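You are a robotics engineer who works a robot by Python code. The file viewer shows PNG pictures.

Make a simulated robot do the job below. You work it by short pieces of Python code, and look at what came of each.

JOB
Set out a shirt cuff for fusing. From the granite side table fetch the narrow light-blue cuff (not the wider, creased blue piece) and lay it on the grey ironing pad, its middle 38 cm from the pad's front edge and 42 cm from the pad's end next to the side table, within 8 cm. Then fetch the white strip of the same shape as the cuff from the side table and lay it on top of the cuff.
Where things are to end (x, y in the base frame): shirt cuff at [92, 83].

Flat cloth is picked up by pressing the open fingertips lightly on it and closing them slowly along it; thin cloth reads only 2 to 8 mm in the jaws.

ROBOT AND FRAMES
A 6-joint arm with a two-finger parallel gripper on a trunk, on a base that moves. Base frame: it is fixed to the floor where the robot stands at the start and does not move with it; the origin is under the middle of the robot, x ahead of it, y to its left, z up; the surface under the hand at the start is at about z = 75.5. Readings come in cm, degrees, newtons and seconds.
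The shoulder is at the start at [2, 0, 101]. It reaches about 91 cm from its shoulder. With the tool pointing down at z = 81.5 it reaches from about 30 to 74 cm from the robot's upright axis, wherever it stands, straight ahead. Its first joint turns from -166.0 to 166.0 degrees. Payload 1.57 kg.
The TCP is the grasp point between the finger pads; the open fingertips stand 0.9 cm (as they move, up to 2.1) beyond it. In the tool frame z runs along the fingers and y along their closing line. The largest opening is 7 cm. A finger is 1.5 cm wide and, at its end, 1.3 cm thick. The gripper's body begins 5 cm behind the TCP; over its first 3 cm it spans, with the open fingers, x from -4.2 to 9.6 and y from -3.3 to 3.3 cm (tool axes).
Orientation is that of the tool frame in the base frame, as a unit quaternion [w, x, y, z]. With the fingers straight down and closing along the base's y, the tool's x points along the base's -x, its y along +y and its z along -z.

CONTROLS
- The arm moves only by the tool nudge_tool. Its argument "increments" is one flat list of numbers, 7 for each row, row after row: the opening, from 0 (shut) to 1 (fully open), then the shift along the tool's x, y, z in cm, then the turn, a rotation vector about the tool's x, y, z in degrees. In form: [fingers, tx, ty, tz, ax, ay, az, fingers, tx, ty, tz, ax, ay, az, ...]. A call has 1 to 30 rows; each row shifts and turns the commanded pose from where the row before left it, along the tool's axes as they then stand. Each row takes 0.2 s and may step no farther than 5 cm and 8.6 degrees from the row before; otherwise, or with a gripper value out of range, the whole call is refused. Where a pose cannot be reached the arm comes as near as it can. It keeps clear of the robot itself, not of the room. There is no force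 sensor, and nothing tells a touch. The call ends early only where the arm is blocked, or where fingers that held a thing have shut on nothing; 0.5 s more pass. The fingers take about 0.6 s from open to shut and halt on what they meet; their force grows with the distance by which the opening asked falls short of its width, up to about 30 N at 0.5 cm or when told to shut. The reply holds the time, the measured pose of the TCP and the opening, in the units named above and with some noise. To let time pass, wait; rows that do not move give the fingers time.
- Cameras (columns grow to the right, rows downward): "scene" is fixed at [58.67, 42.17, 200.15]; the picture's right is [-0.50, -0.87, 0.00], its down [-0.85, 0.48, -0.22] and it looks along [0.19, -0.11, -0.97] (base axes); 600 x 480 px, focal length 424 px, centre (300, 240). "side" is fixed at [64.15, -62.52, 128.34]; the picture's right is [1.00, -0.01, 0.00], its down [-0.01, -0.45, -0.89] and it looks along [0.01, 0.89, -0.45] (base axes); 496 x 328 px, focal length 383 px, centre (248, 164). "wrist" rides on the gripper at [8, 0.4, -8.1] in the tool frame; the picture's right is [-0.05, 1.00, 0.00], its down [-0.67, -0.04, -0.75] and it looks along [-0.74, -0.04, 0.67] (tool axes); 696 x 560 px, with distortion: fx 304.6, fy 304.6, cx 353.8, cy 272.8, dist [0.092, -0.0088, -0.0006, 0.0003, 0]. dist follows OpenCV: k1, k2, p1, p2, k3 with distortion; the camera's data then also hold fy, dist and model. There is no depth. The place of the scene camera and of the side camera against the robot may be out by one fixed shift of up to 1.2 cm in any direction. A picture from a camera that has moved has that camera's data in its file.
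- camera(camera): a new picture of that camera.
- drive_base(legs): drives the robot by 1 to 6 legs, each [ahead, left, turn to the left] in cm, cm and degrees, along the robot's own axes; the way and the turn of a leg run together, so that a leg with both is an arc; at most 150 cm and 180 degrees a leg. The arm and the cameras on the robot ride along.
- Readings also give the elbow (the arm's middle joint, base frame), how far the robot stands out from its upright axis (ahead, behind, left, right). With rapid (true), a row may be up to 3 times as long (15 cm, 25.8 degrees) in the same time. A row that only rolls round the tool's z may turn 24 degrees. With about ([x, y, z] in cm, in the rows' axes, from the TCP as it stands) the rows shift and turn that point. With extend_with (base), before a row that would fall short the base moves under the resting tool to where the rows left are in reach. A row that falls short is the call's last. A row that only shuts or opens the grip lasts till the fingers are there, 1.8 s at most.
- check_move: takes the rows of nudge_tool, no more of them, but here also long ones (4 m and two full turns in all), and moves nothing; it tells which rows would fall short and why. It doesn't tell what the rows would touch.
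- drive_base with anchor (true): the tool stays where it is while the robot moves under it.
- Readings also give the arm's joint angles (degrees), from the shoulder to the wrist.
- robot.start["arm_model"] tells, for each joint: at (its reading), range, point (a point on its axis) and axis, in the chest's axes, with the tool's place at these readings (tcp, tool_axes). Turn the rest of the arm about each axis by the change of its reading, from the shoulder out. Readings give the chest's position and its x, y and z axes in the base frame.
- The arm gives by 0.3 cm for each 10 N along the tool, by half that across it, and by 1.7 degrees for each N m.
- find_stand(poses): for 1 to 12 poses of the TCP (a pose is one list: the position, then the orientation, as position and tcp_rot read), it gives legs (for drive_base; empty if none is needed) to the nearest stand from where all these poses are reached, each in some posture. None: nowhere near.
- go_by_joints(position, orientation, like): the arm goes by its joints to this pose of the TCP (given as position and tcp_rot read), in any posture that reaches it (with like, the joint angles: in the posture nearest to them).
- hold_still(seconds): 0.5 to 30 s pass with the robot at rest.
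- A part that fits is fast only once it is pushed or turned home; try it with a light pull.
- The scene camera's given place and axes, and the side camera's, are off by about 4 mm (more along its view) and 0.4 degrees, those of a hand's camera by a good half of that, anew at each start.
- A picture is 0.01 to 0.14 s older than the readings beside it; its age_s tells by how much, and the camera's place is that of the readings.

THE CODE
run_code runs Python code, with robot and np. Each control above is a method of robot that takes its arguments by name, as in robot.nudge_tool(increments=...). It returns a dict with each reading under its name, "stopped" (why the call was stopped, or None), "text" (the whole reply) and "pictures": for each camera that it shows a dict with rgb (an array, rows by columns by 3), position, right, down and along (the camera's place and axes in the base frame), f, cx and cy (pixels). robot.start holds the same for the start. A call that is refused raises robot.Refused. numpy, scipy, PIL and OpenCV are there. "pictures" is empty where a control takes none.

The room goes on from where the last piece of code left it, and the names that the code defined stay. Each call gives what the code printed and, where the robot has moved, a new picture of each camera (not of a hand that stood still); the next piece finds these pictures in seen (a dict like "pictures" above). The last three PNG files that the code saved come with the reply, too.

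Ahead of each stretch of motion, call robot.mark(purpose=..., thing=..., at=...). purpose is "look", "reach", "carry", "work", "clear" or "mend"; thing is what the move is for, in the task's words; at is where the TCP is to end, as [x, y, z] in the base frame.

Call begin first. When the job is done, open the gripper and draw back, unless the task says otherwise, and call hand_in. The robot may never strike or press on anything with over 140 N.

Request:
begin()

```text
The code runs in /workdir/runs/start0.
time_s: 0.0
position: [39.45, 8.1, 99.2]
tcp_rot: [-0.001, -0.001, 1.0, 0.0]
finger_gap: 6.97
joint angles: [-12.3, 5.4, 0.0, 121.3, 0.0, 53.3, 12.3]
elbow: [8.8, 1.41, 136.62]
robot x, y, heading: [0.17, 0.24, 0.0]
stands out: [44.6, 32.5, 28.7, 28.5]
chest position: [0.09, 0.14, 100.84]
chest axes: [[1.0, 0.0, -0.0009], [0.0, 1.0, -0.001], [0.0009, 0.001, 1.0]]
at 0 s; pictures: scene, wrist, side
```

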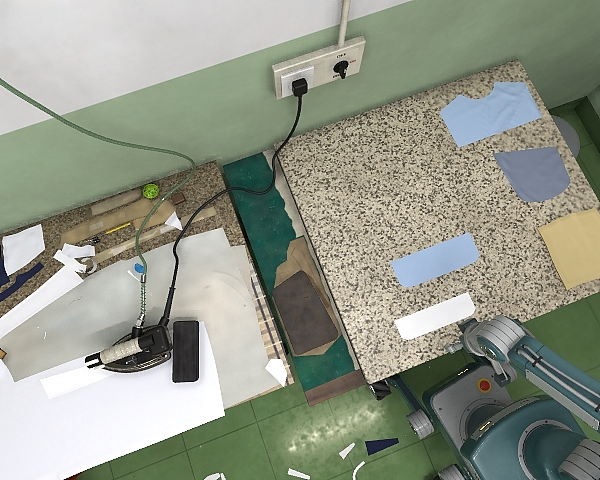

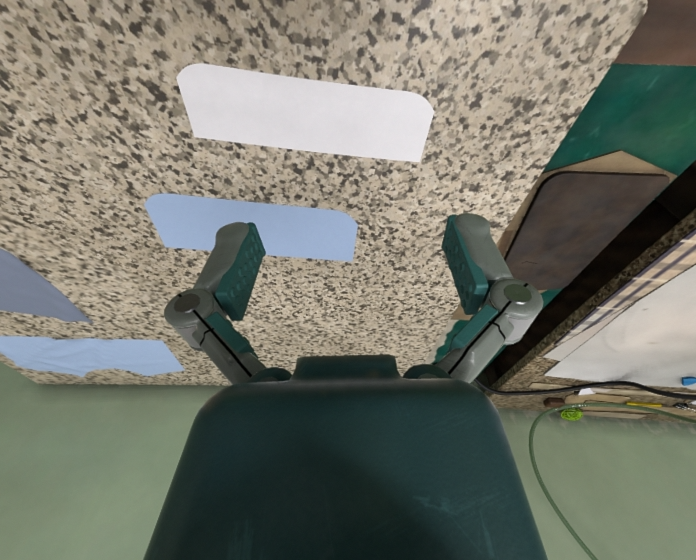

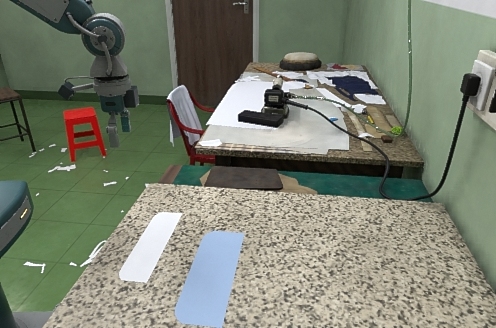

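```python
import numpy as np, cv2
from PIL import Image
S=robot.start
print(S.keys()); print(S['text']); print(S['arm_model'])
P=S['pictures']
for k,v in P.items():
    print(k,{a:b for a,b in v.items() if a!='rgb'})
    im=Image.fromarray(v['rgb']); im.resize((im.width*2+im.width//2,im.height*2+im.height//2),Image.LANCZOS).save(f'{k}_big.png')
```

```text
dict_keys(['stopped', 'text', 'time_s', 'position', 'tcp_rot', 'finger_gap', 'joint angles', 'elbow', 'robot x, y, heading', 'stands out', 'chest position', 'chest axes', 'pictures', 'arm_model'])
time_s: 0.0
position: [39.45, 8.1, 99.2]
tcp_rot: [-0.001, -0.001, 1.0, 0.0]
finger_gap: 6.97
joint angles: [-12.3, 5.4, 0.0, 121.3, 0.0, 53.3, 12.3]
elbow: [8.8, 1.41, 136.62]
robot x, y, heading: [0.17, 0.24, 0.0]
stands out: [44.6, 32.5, 28.7, 28.5]
chest position: [0.09, 0.14, 100.84]
chest axes: [[1.0, 0.0, -0.0009], [0.0, 1.0, -0.001], [0.0009, 0.001, 1.0]]
{'at': [-12.26, 5.43, 0.0, 121.28, 0.0, 53.3, 12.26], 'range': [[-164.0, 164.0], [-84.0, 118.0], [0.0, 0.0], [2.0, 147.0], [-164.0, 164.0], [-115.0, 115.0], [-172.0, 172.0]], 'point': [[1.93, -0.08, -16.64], [1.91, -0.1, 0.11], [2.9, 0.11, 10.93], [8.92, 1.4, 35.82], [20.12, 3.84, 32.03], [39.2, 7.99, 17.51], [39.2, 8.0, 10.51]], 'axis': [[0.0009, 0.001, -1.0], [-0.2124, 0.9772, 0.0007], [0.0, 0.0, 0.0], [-0.2124, 0.9772, 0.0007], [0.784, 0.1709, -0.5968], [-0.2124, 0.9772, 0.0007], [0.0009, 0.001, -1.0]], 'slides': [False, False, False, False, False, False, False], 'tcp': [39.21, 8.01, -1.6], 'tool_axes': [[-1.0, 0.0, -0.0009], [0.0, 1.0, 0.001], [0.0009, 0.001, -1.0]]}
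scene {'position': array([ 58.67,  42.17, 200.15]), 'right': array([-0.4967, -0.8679,  0.    ]), 'down': array([-0.8459,  0.4841, -0.2239]), 'along': array([ 0.1943, -0.1112, -0.9746]), 'f': 423.5, 'cx': 300.0, 'cy': 240.0, 'age_s': 0.032}
wrist {'position': array([ 31.43,   8.65, 107.32]), 'right': array([ 0.0533,  0.9986, -0.001 ]), 'down': array([ 0.6669, -0.0348,  0.7443]), 'along': array([ 0.7433, -0.0404, -0.6678]), 'f': 304.6, 'cx': 353.8, 'cy': 272.8, 'fy': 304.6, 'dist': array([ 0.092 , -0.0088, -0.0006,  0.0003,  0.    ]), 'model': 'radial', 'age_s': 0.027}
side {'position': array([ 64.15, -62.52, 128.34]), 'right': array([ 0.9999, -0.0134,  0.    ]), 'down': array([-0.006 , -0.4491, -0.8935]), 'along': array([ 0.012 ,  0.8934, -0.4491]), 'f': 382.6, 'cx': 248.0, 'cy': 164.0, 'age_s': 0.019}
at 0 s; pictures: scene_big.png, wrist_big.png, side_big.png
```

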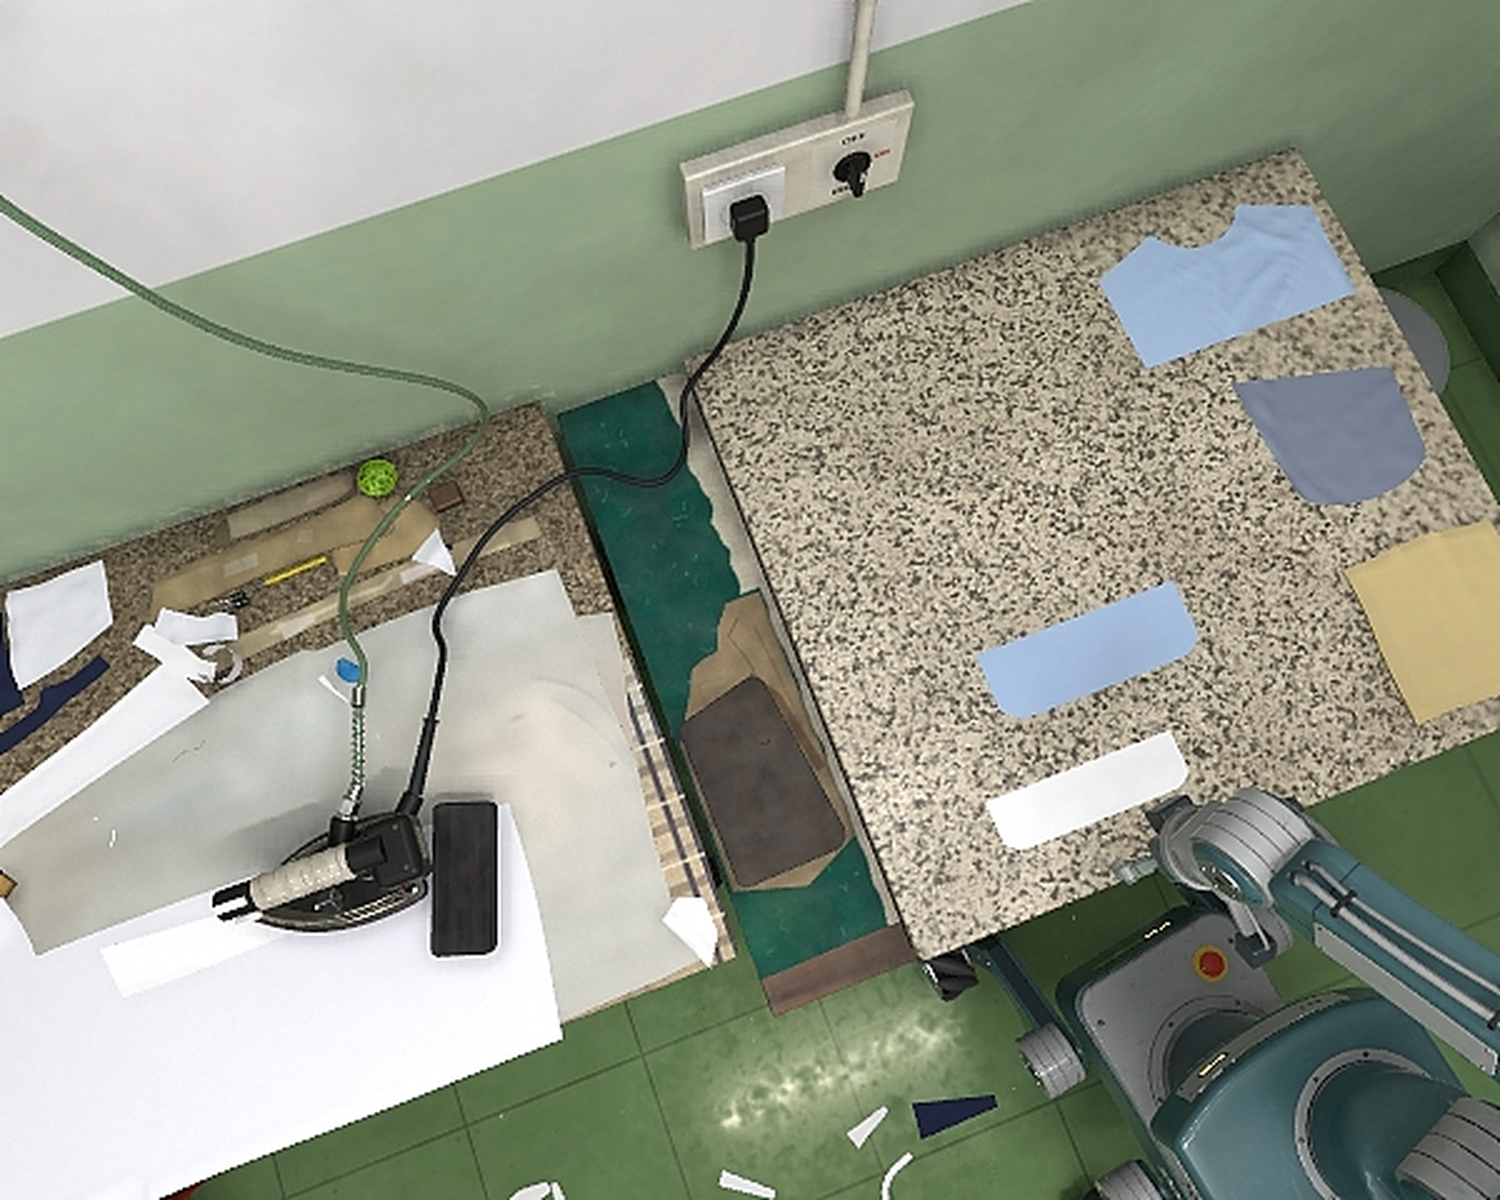

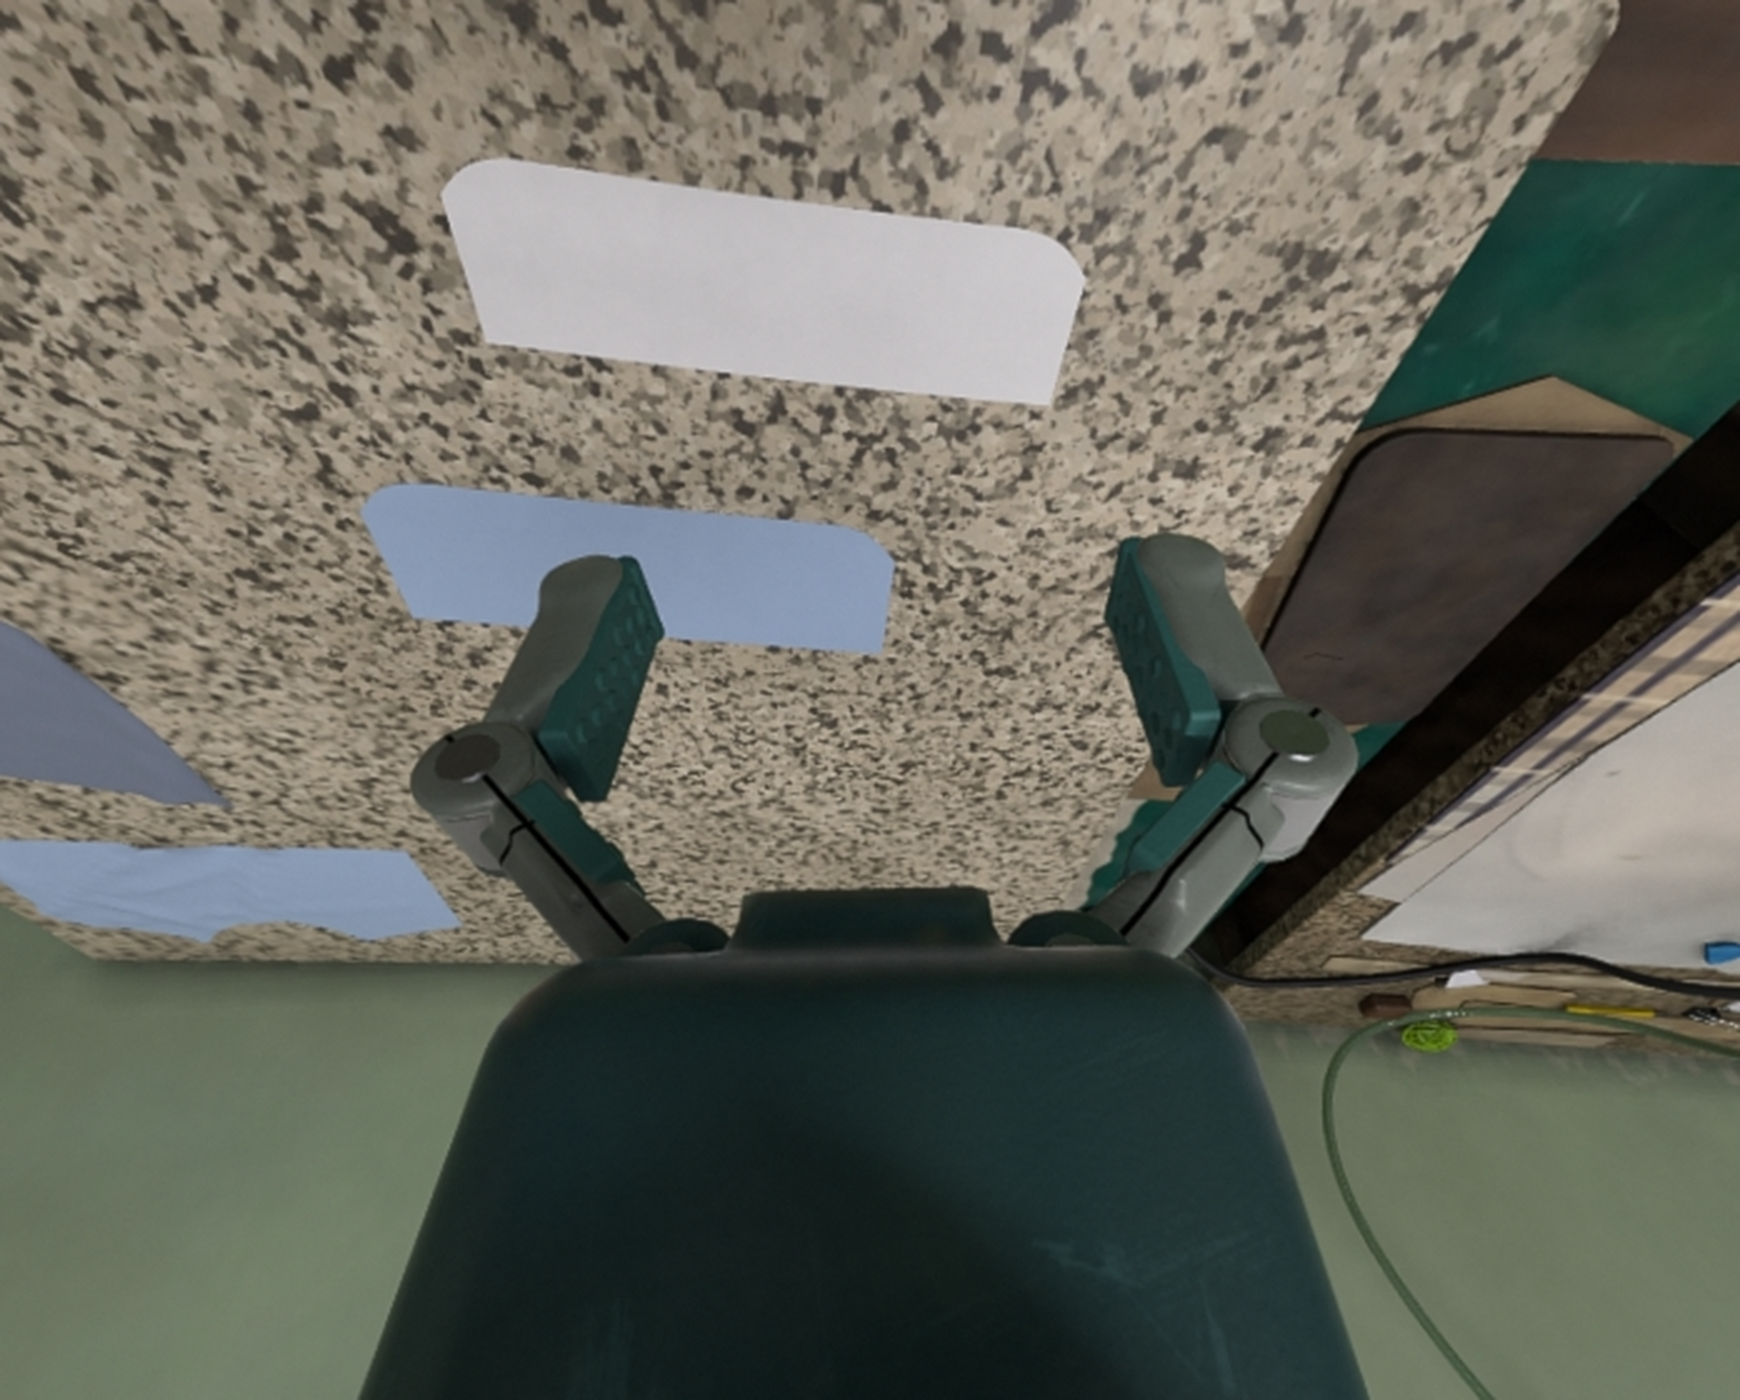

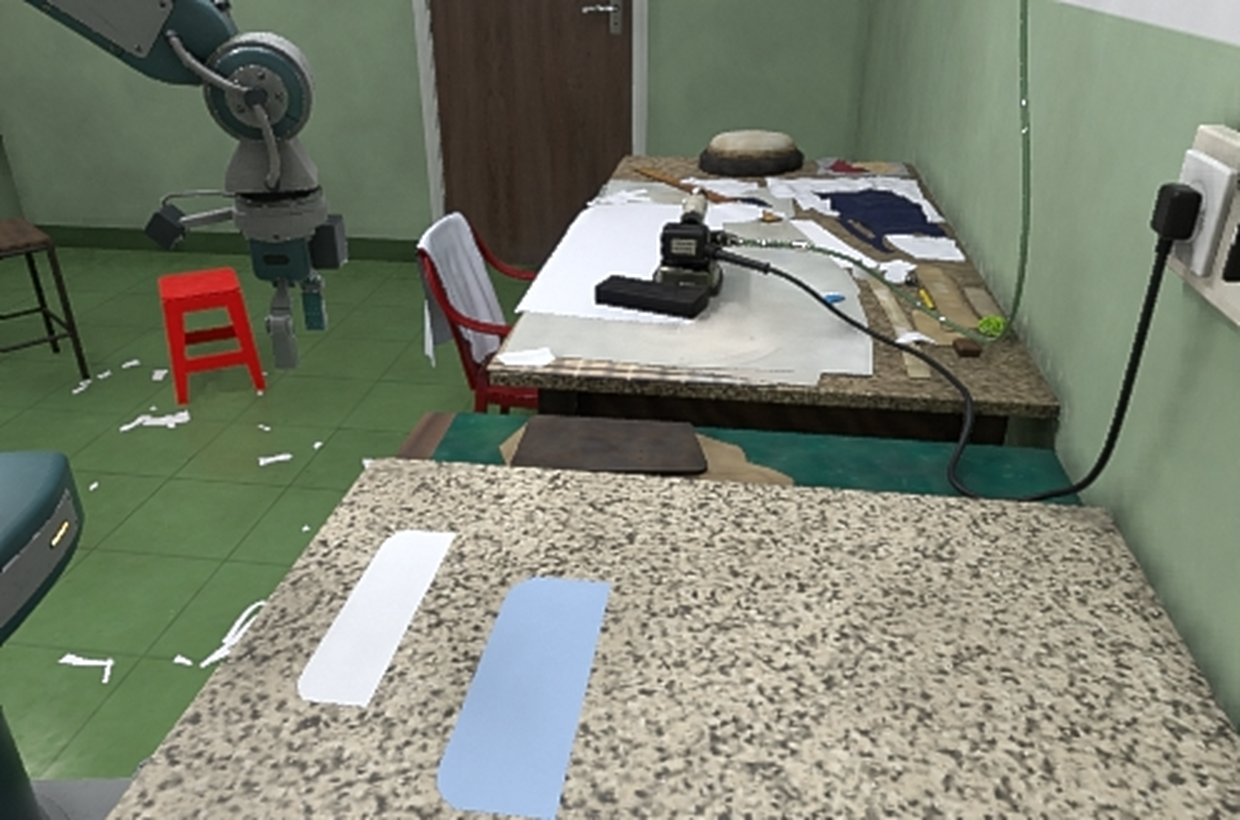

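```python
from PIL import ImageDraw
def ray(c,u,v):
    if 'dist' in c:
        K=np.array([[c['f'],0,c['cx']],[0,c['fy'],c['cy']],[0,0,1]])
        x,y=cv2.undistortPoints(np.array([[[u,v]]],float),K,np.array(c['dist']))[0,0]
    else: x,y=(u-c['cx'])/c['f'],(v-c['cy'])/c['f']
    d=x*c['right']+y*c['down']+c['along']; return np.array(c['position']),d/np.linalg.norm(d)
def onz(c,u,v,z):
    o,d=ray(c,u,v); return o+d*(z-o[2])/d[2]
def tri(obs):
    A=np.zeros((3,3));b=np.zeros(3);R=[ray(*o) for o in obs]
    for o,d in R:
        M=np.eye(3)-np.outer(d,d);A+=M;b+=M@o
    p=np.linalg.solve(A,b)
    return p,[round(float(np.linalg.norm(np.cross(p-o,d))),2) for o,d in R]
def proj(c,p):
    p=np.asarray(p,float)-c['position']
    x=(p@c['right'])/(p@c['along']);y=(p@c['down'])/(p@c['along'])
    if 'dist' in c:
        k1,k2,p1,p2,k3=c['dist'];r2=x*x+y*y;s=1+k1*r2+k2*r2*r2+k3*r2**3
        x,y=x*s+2*p1*x*y+p2*(r2+2*x*x),y*s+p1*(r2+2*y*y)+2*p2*x*y
    return np.stack([x*c['f']+c['cx'],y*c.get('fy',c['f'])+c['cy']],-1)
def ortho(c,z,x0,x1,y0,y1,s=8,grid=10,name=None):
    xs=x1-(np.arange(int((x1-x0)*s))+.5)/s; ys=y1-(np.arange(int((y1-y0)*s))+.5)/s
    X,Y=np.meshgrid(xs,ys,indexing='ij')
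    Pw=np.stack([X,Y,np.full_like(X,z)],-1)
    uv=proj(c,Pw).astype(np.float32)
    q=Pw-c['position']; bad=(q@c['along'])<0.45*np.linalg.norm(q,axis=-1)
    uv[bad]=-10
    im=cv2.remap(c['rgb'],uv[...,0]-.5,uv[...,1]-.5,cv2.INTER_CUBIC)
    raw=im.copy()
    im=Image.fromarray(im);d=ImageDraw.Draw(im,'RGBA')
    if grid:
        for x in range(int(np.ceil(x0/grid)*grid),int(x1)+1,grid):
            d.line([(0,(x1-x)*s),(im.width,(x1-x)*s)],fill=(255,0,0,90));d.text((2,(x1-x)*s),f'x{x}',fill=(255,0,0))
        for y in range(int(np.ceil(y0/grid)*grid),int(y1)+1,grid):
            d.line([((y1-y)*s,0),((y1-y)*s,im.height)],fill=(255,0,0,90));d.text(((y1-y)*s+2,2),f'y{y}',fill=(255,0,0))
    if name: im.save(name)
    return raw
np.set_printoptions(precision=2,suppress=True)
sc,wr,sd=P['scene'],P['wrist'],P['side']
k=2.5
for n,a,b,c in [('cuff far-left',(977,656),(883,654),(611,583)),('cuff far-right',(1173,580),(413,617),(555,819)),('white far-left',(986,802),(1051,405),(456,533)),('white far-right',(1171,731),(487,343),(366,705)),('table near-left',(921,960),(1622,10),(372,459))]:
    o=[(sc,a[0]/k,a[1]/k),(wr,b[0]/k,b[1]/k),(sd,c[0]/k,c[1]/k)]
    print(n,tri(o),[onz(*q,75.5) for q in o])
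for n,a,c in [('pad far corner',(557,569),(872,374)),('table near corner',(735,958),(489,368)),('table far corner',(540,402),(1059,405)),('blue',(347,670),(834,298)),('ball',(377,478),(990,326)),('white sheet corner',(562,1038),(514,312)),('block top near r',(497,953),(596,288)),('block top far r',(497,803),(696,299))]:
    print(n,tri([(sc,a[0]/k,a[1]/k),(sd,c[0]/k,c[1]/k)]))
ortho(sc,75.5,20,140,-60,150,s=7,name='o.png');
```

```text
cuff far-left (array([64.19,  7.35, 75.63]), [0.51, 0.57, 0.17]) [array([64.11,  7.84, 75.5 ]), array([64.33,  6.77, 75.5 ]), array([64.28,  7.76, 75.5 ])]
cuff far-right (array([ 60.13, -18.26,  75.75]), [0.5, 0.69, 0.35]) [array([ 60.19, -17.83,  75.5 ]), array([ 60.09, -19.15,  75.5 ]), array([ 60.43, -17.87,  75.5 ])]
white far-left (array([49.14, 15.66, 75.4 ]), [0.46, 0.62, 0.27]) [array([49.14, 16.16, 75.5 ]), array([49.01, 15.01, 75.5 ]), array([49.14, 15.99, 75.5 ])]
white far-right (array([45.34, -7.56, 75.78]), [0.51, 0.62, 0.29]) [array([45.25, -7.13, 75.5 ]), array([45.33, -8.37, 75.5 ]), array([45.53, -7.22, 75.5 ])]
table near-left (array([37.9 , 31.41, 74.82]), [0.42, 0.62, 0.49]) [array([38.08, 31.88, 75.5 ]), array([38.03, 30.3 , 75.5 ]), array([37.72, 30.79, 75.5 ])]
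pad far corner (array([97.4 , 46.32, 78.51]), [0.17, 0.17])
table near corner (array([48.84, 49.7 , 78.07]), [0.02, 0.02])
table far corner (array([117.63,  38.32,  77.99]), [0.1, 0.1])
blue (array([98.44, 72.97, 78.92]), [0.33, 0.33])
ball (array([117.38,  59.89,  79.61]), [0.55, 0.55])
white sheet corner (array([50.64, 69.98, 77.98]), [0.31, 0.31])
block top near r (array([62.3 , 71.39, 81.15]), [0.12, 0.12])
block top far r (array([76.34, 64.11, 82.01]), [0.16, 0.16])
at 0 s; pictures: o.png
```

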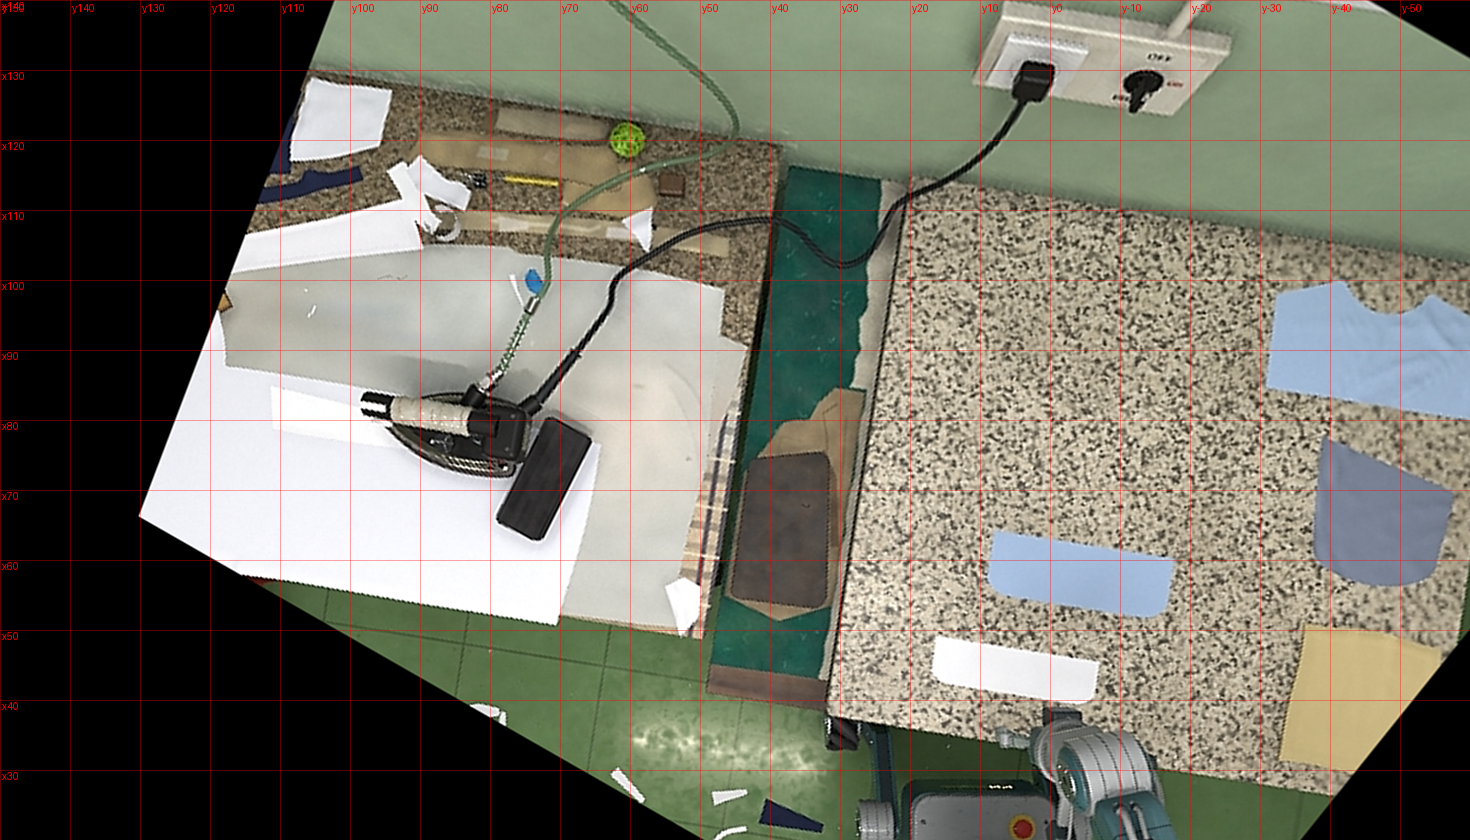

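```python
def avg(name,n=6):
    cs=[robot.camera(camera=name)['pictures'][name] for i in range(n)]
    c=dict(cs[-1]); c['rgb']=np.mean([q['rgb'].astype(float) for q in cs],0).round().astype(np.uint8); return c
def crop(c,u0,v0,u1,v1,s,name,pts=None):
    im=Image.fromarray(c['rgb']).crop((u0,v0,u1,v1)).resize(((u1-u0)*s,(v1-v0)*s),Image.BICUBIC)
    d=ImageDraw.Draw(im)
    for u in range((u0+9)//10*10,u1,10): d.line([((u-u0)*s,0),((u-u0)*s,6)],fill='red'); d.text(((u-u0)*s,6),str(u),fill='red')
    for v in range((v0+9)//10*10,v1,10): d.line([(0,(v-v0)*s),(6,(v-v0)*s)],fill='red'); d.text((6,(v-v0)*s),str(v),fill='red')
    if pts is not None:
        for p in pts:
            u,v=proj(c,p);x,y=(u-u0)*s,(v-v0)*s; d.ellipse([x-3,y-3,x+3,y+3],outline='red')
    im.save(name)
sc0=avg('scene');sd0=avg('side');wr0=avg('wrist')
crop(sc0,0,210,240,410,6,'a.png',[[92,83,78.3]])
crop(sd0,190,60,430,180,6,'b.png',[[92,83,78.3]])
ortho(sc0,78.3,45,125,35,125,s=14,name='o.png');
```

```text
at 0 s; pictures: a.png, b.png, o.png
```

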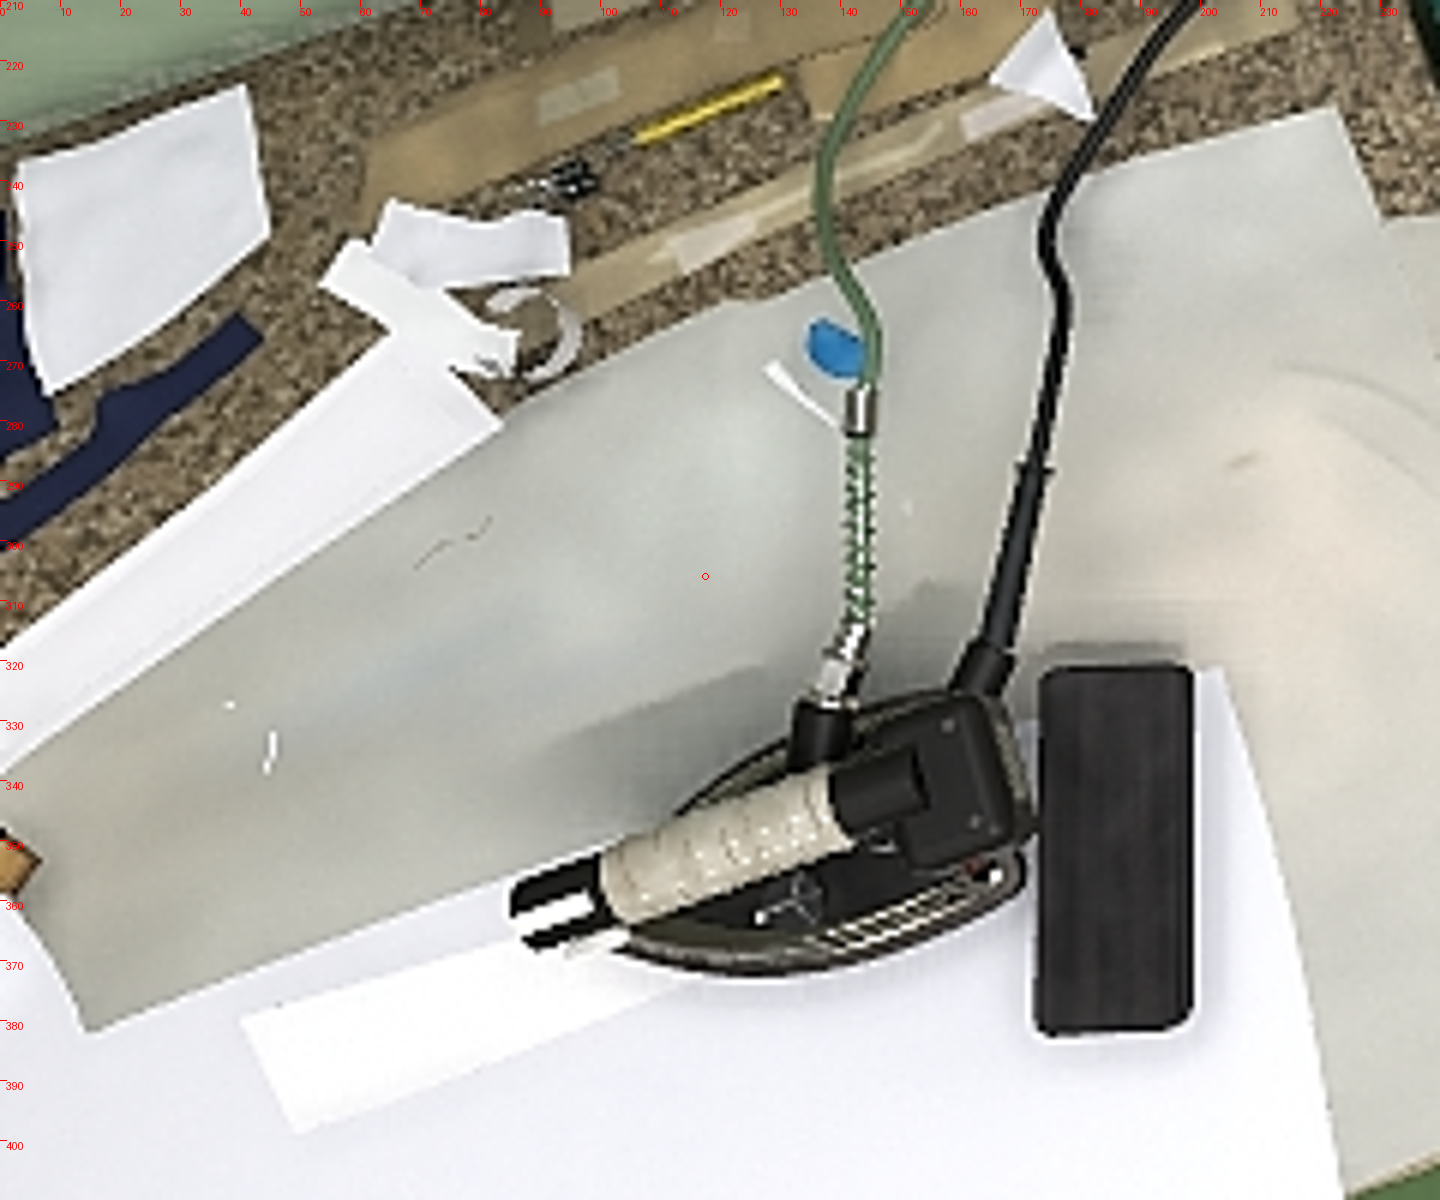

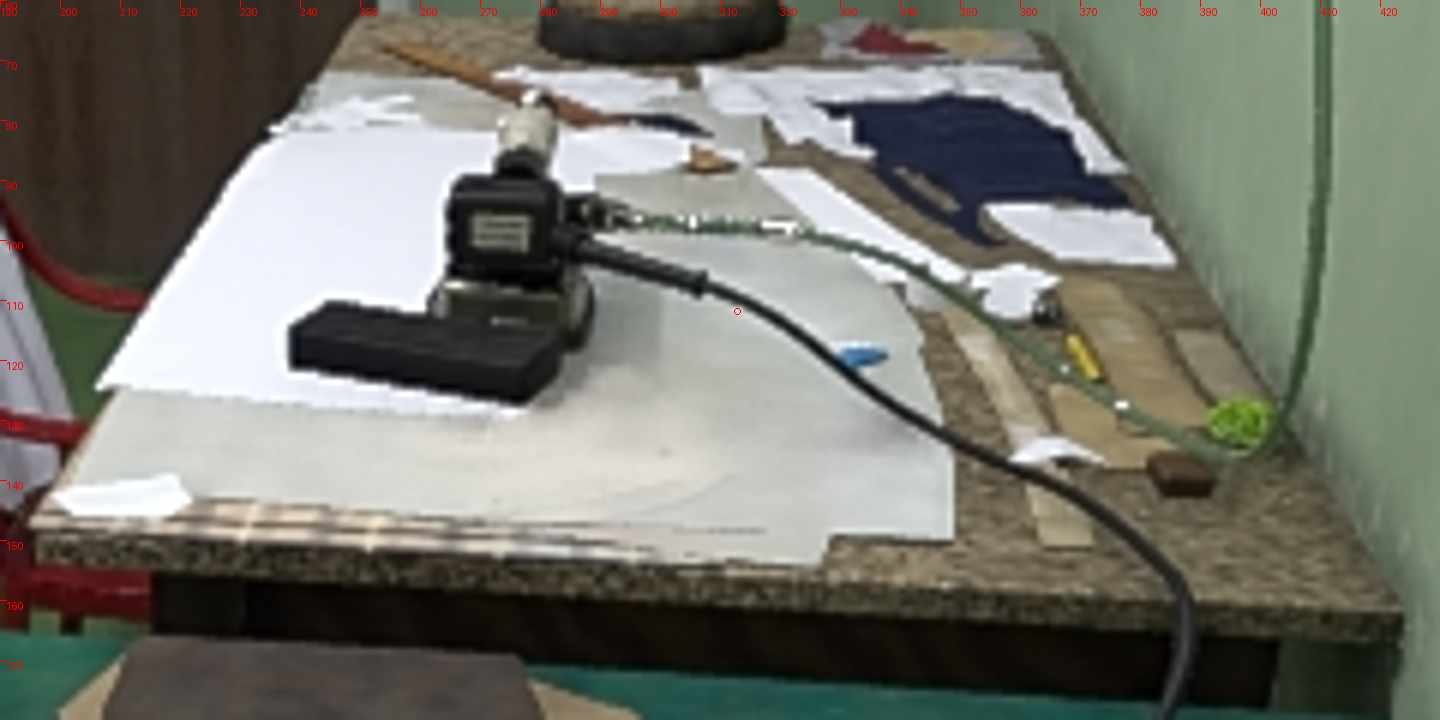

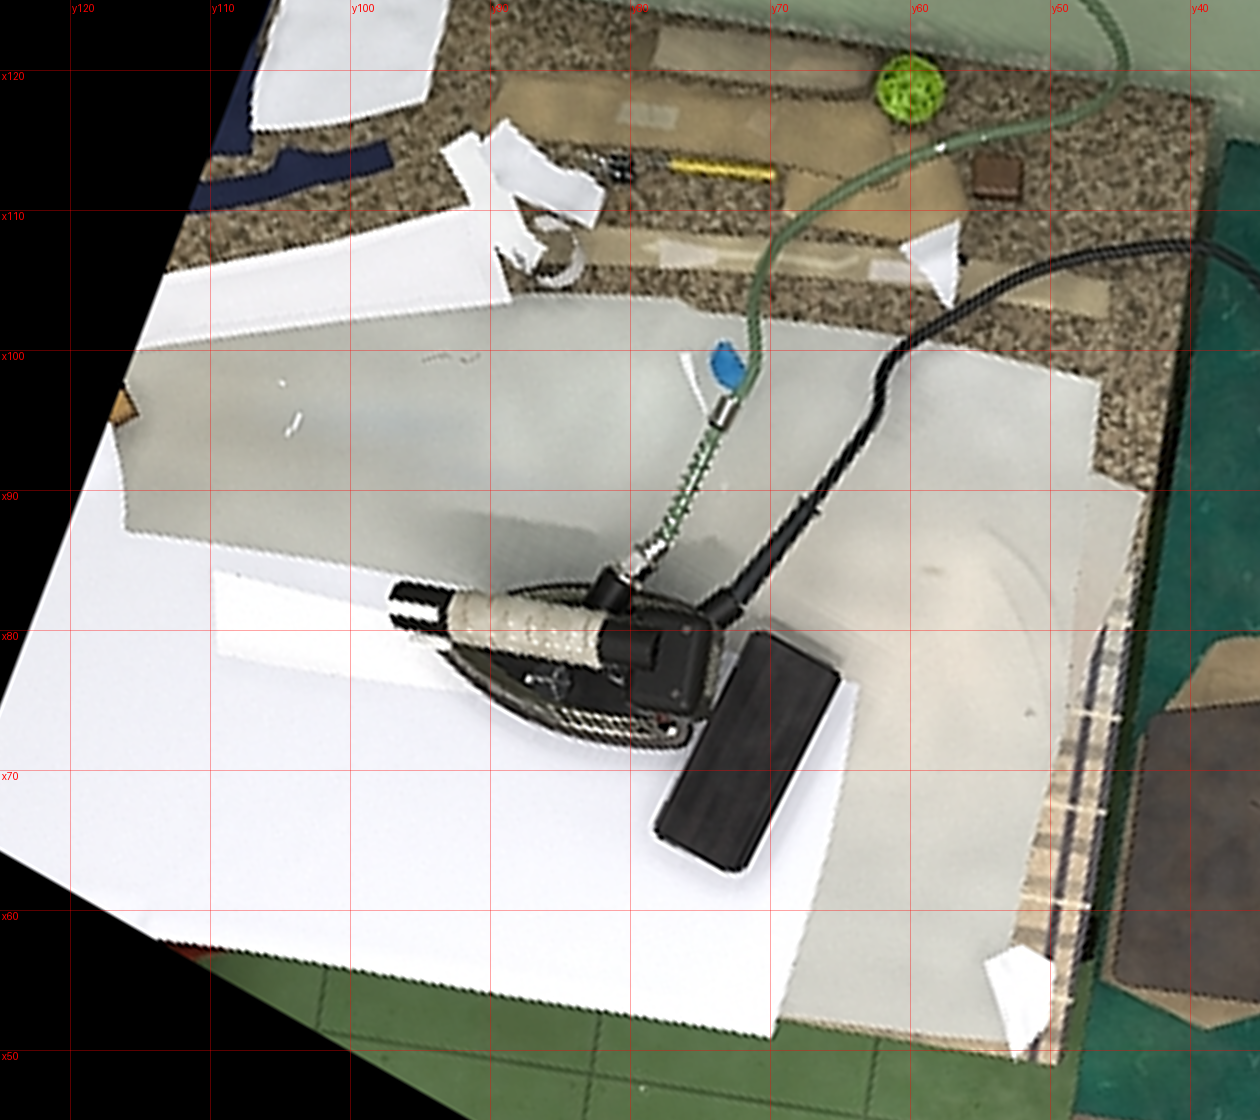

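```python
for n,a,c in [('hose ferrule',(143.5,278),(320,98)),('hose nut',(140,322),(292,96)),('cord sleeve end',(172,288),(307,107)),('handle front',(88,362),(279,77)),('hose glint',(163,199),(377,127.5)),('blue',(139,268),(334,119)),('brown',(178.5,198),(386.5,137)),('yellow end',(130,224),(373,123)),('yellow end2',(106,233),(368.5,116)),('pad corner',(222.5,228),(349,150)),('pad notch',(230.5,246),(328.5,149.5)),('sheet notch',(14.5,382),(289,89)),('ruler',(4,354),(308,87))]:
    print(n,tri([(sc0,*a),(sd0,*c)]))
from scipy.spatial.transform import Rotation as Rot
def Rq(q): return Rot.from_quat([q[1],q[2],q[3],q[0]])
def qR(R): q=R.as_quat(); return [float(q[3]),float(q[0]),float(q[1]),float(q[2])]
R0=Rot.from_matrix(np.diag([-1.,1,-1]))
def Rt(yaw,tilt=0): # tilt>0: fingers point ahead
    return Rot.from_euler('z',yaw,degrees=True)*Rot.from_euler('y',-tilt,degrees=True)*R0
print(Rt(0,20).as_matrix())
for t in (0,15,30):
  for z in (80,100,110):
    try: print(t,z,robot.find_stand(poses=[[93,87,z]+qR(Rt(-9,t))])['text'])
    except Exception as e: print(e)
ortho(sc0,0,-40,100,-60,150,s=6,name='o.png');
crop(sc0,340,300,600,480,5,'a.png')
crop(sd0,0,60,260,260,5,'b.png')
```

```text
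hose ferrule (array([92.29, 70.75, 87.85]), [0.46, 0.46])
hose nut (array([82.73, 76.75, 86.77]), [0.23, 0.23])
cord sleeve end (array([86.75, 65.67, 86.12]), [0.25, 0.25])
handle front (array([79.21, 91.01, 90.45]), [0.49, 0.49])
hose glint (array([110.95,  57.62,  81.98]), [1.76, 1.76])
blue (array([98.48, 72.89, 79.01]), [0.24, 0.24])
brown (array([111.61,  53.57,  79.71]), [0.24, 0.24])
yellow end (array([112.15,  69.74,  78.5 ]), [0.11, 0.11])
yellow end2 (array([112.83,  77.02,  78.7 ]), [0.33, 0.33])
pad corner (array([97.46, 46.45, 78.3 ]), [0.11, 0.11])
pad notch (array([91.27, 46.95, 78.31]), [0.27, 0.27])
sheet notch (array([ 86.57, 115.83,  78.57]), [0.53, 0.53])
ruler (array([ 95.04, 115.01,  79.67]), [0.15, 0.15])
[[-0.94  0.    0.34]
 [ 0.    1.    0.  ]
 [-0.34  0.   -0.94]]
0 80 legs: [[37.5, 97.5, 0.0], [0.0, 0.0, -15.0]]
0 100 legs: [[37.5, 97.5, 0.0], [0.0, 0.0, -15.0]]
0 110 legs: [[37.5, 97.5, 0.0], [0.0, 0.0, -15.0]]
15 80 legs: [[30.0, 75.0, 0.0], [0.0, 0.0, 15.0]]
15 100 legs: [[30.0, 82.5, 0.0], [0.0, 0.0, 15.0]]
15 110 legs: [[37.5, 97.5, 0.0], [0.0, 0.0, -15.0]]
30 80 legs: [[30.0, 75.0, 0.0], [0.0, 0.0, 15.0]]
30 100 legs: [[30.0, 75.0, 0.0], [0.0, 0.0, 15.0]]
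30 110 legs: [[30.0, 82.5, 0.0], [0.0, 0.0, 15.0]]
at 0 s; pictures: scene, wrist, side, o.png, a.png, b.png
```

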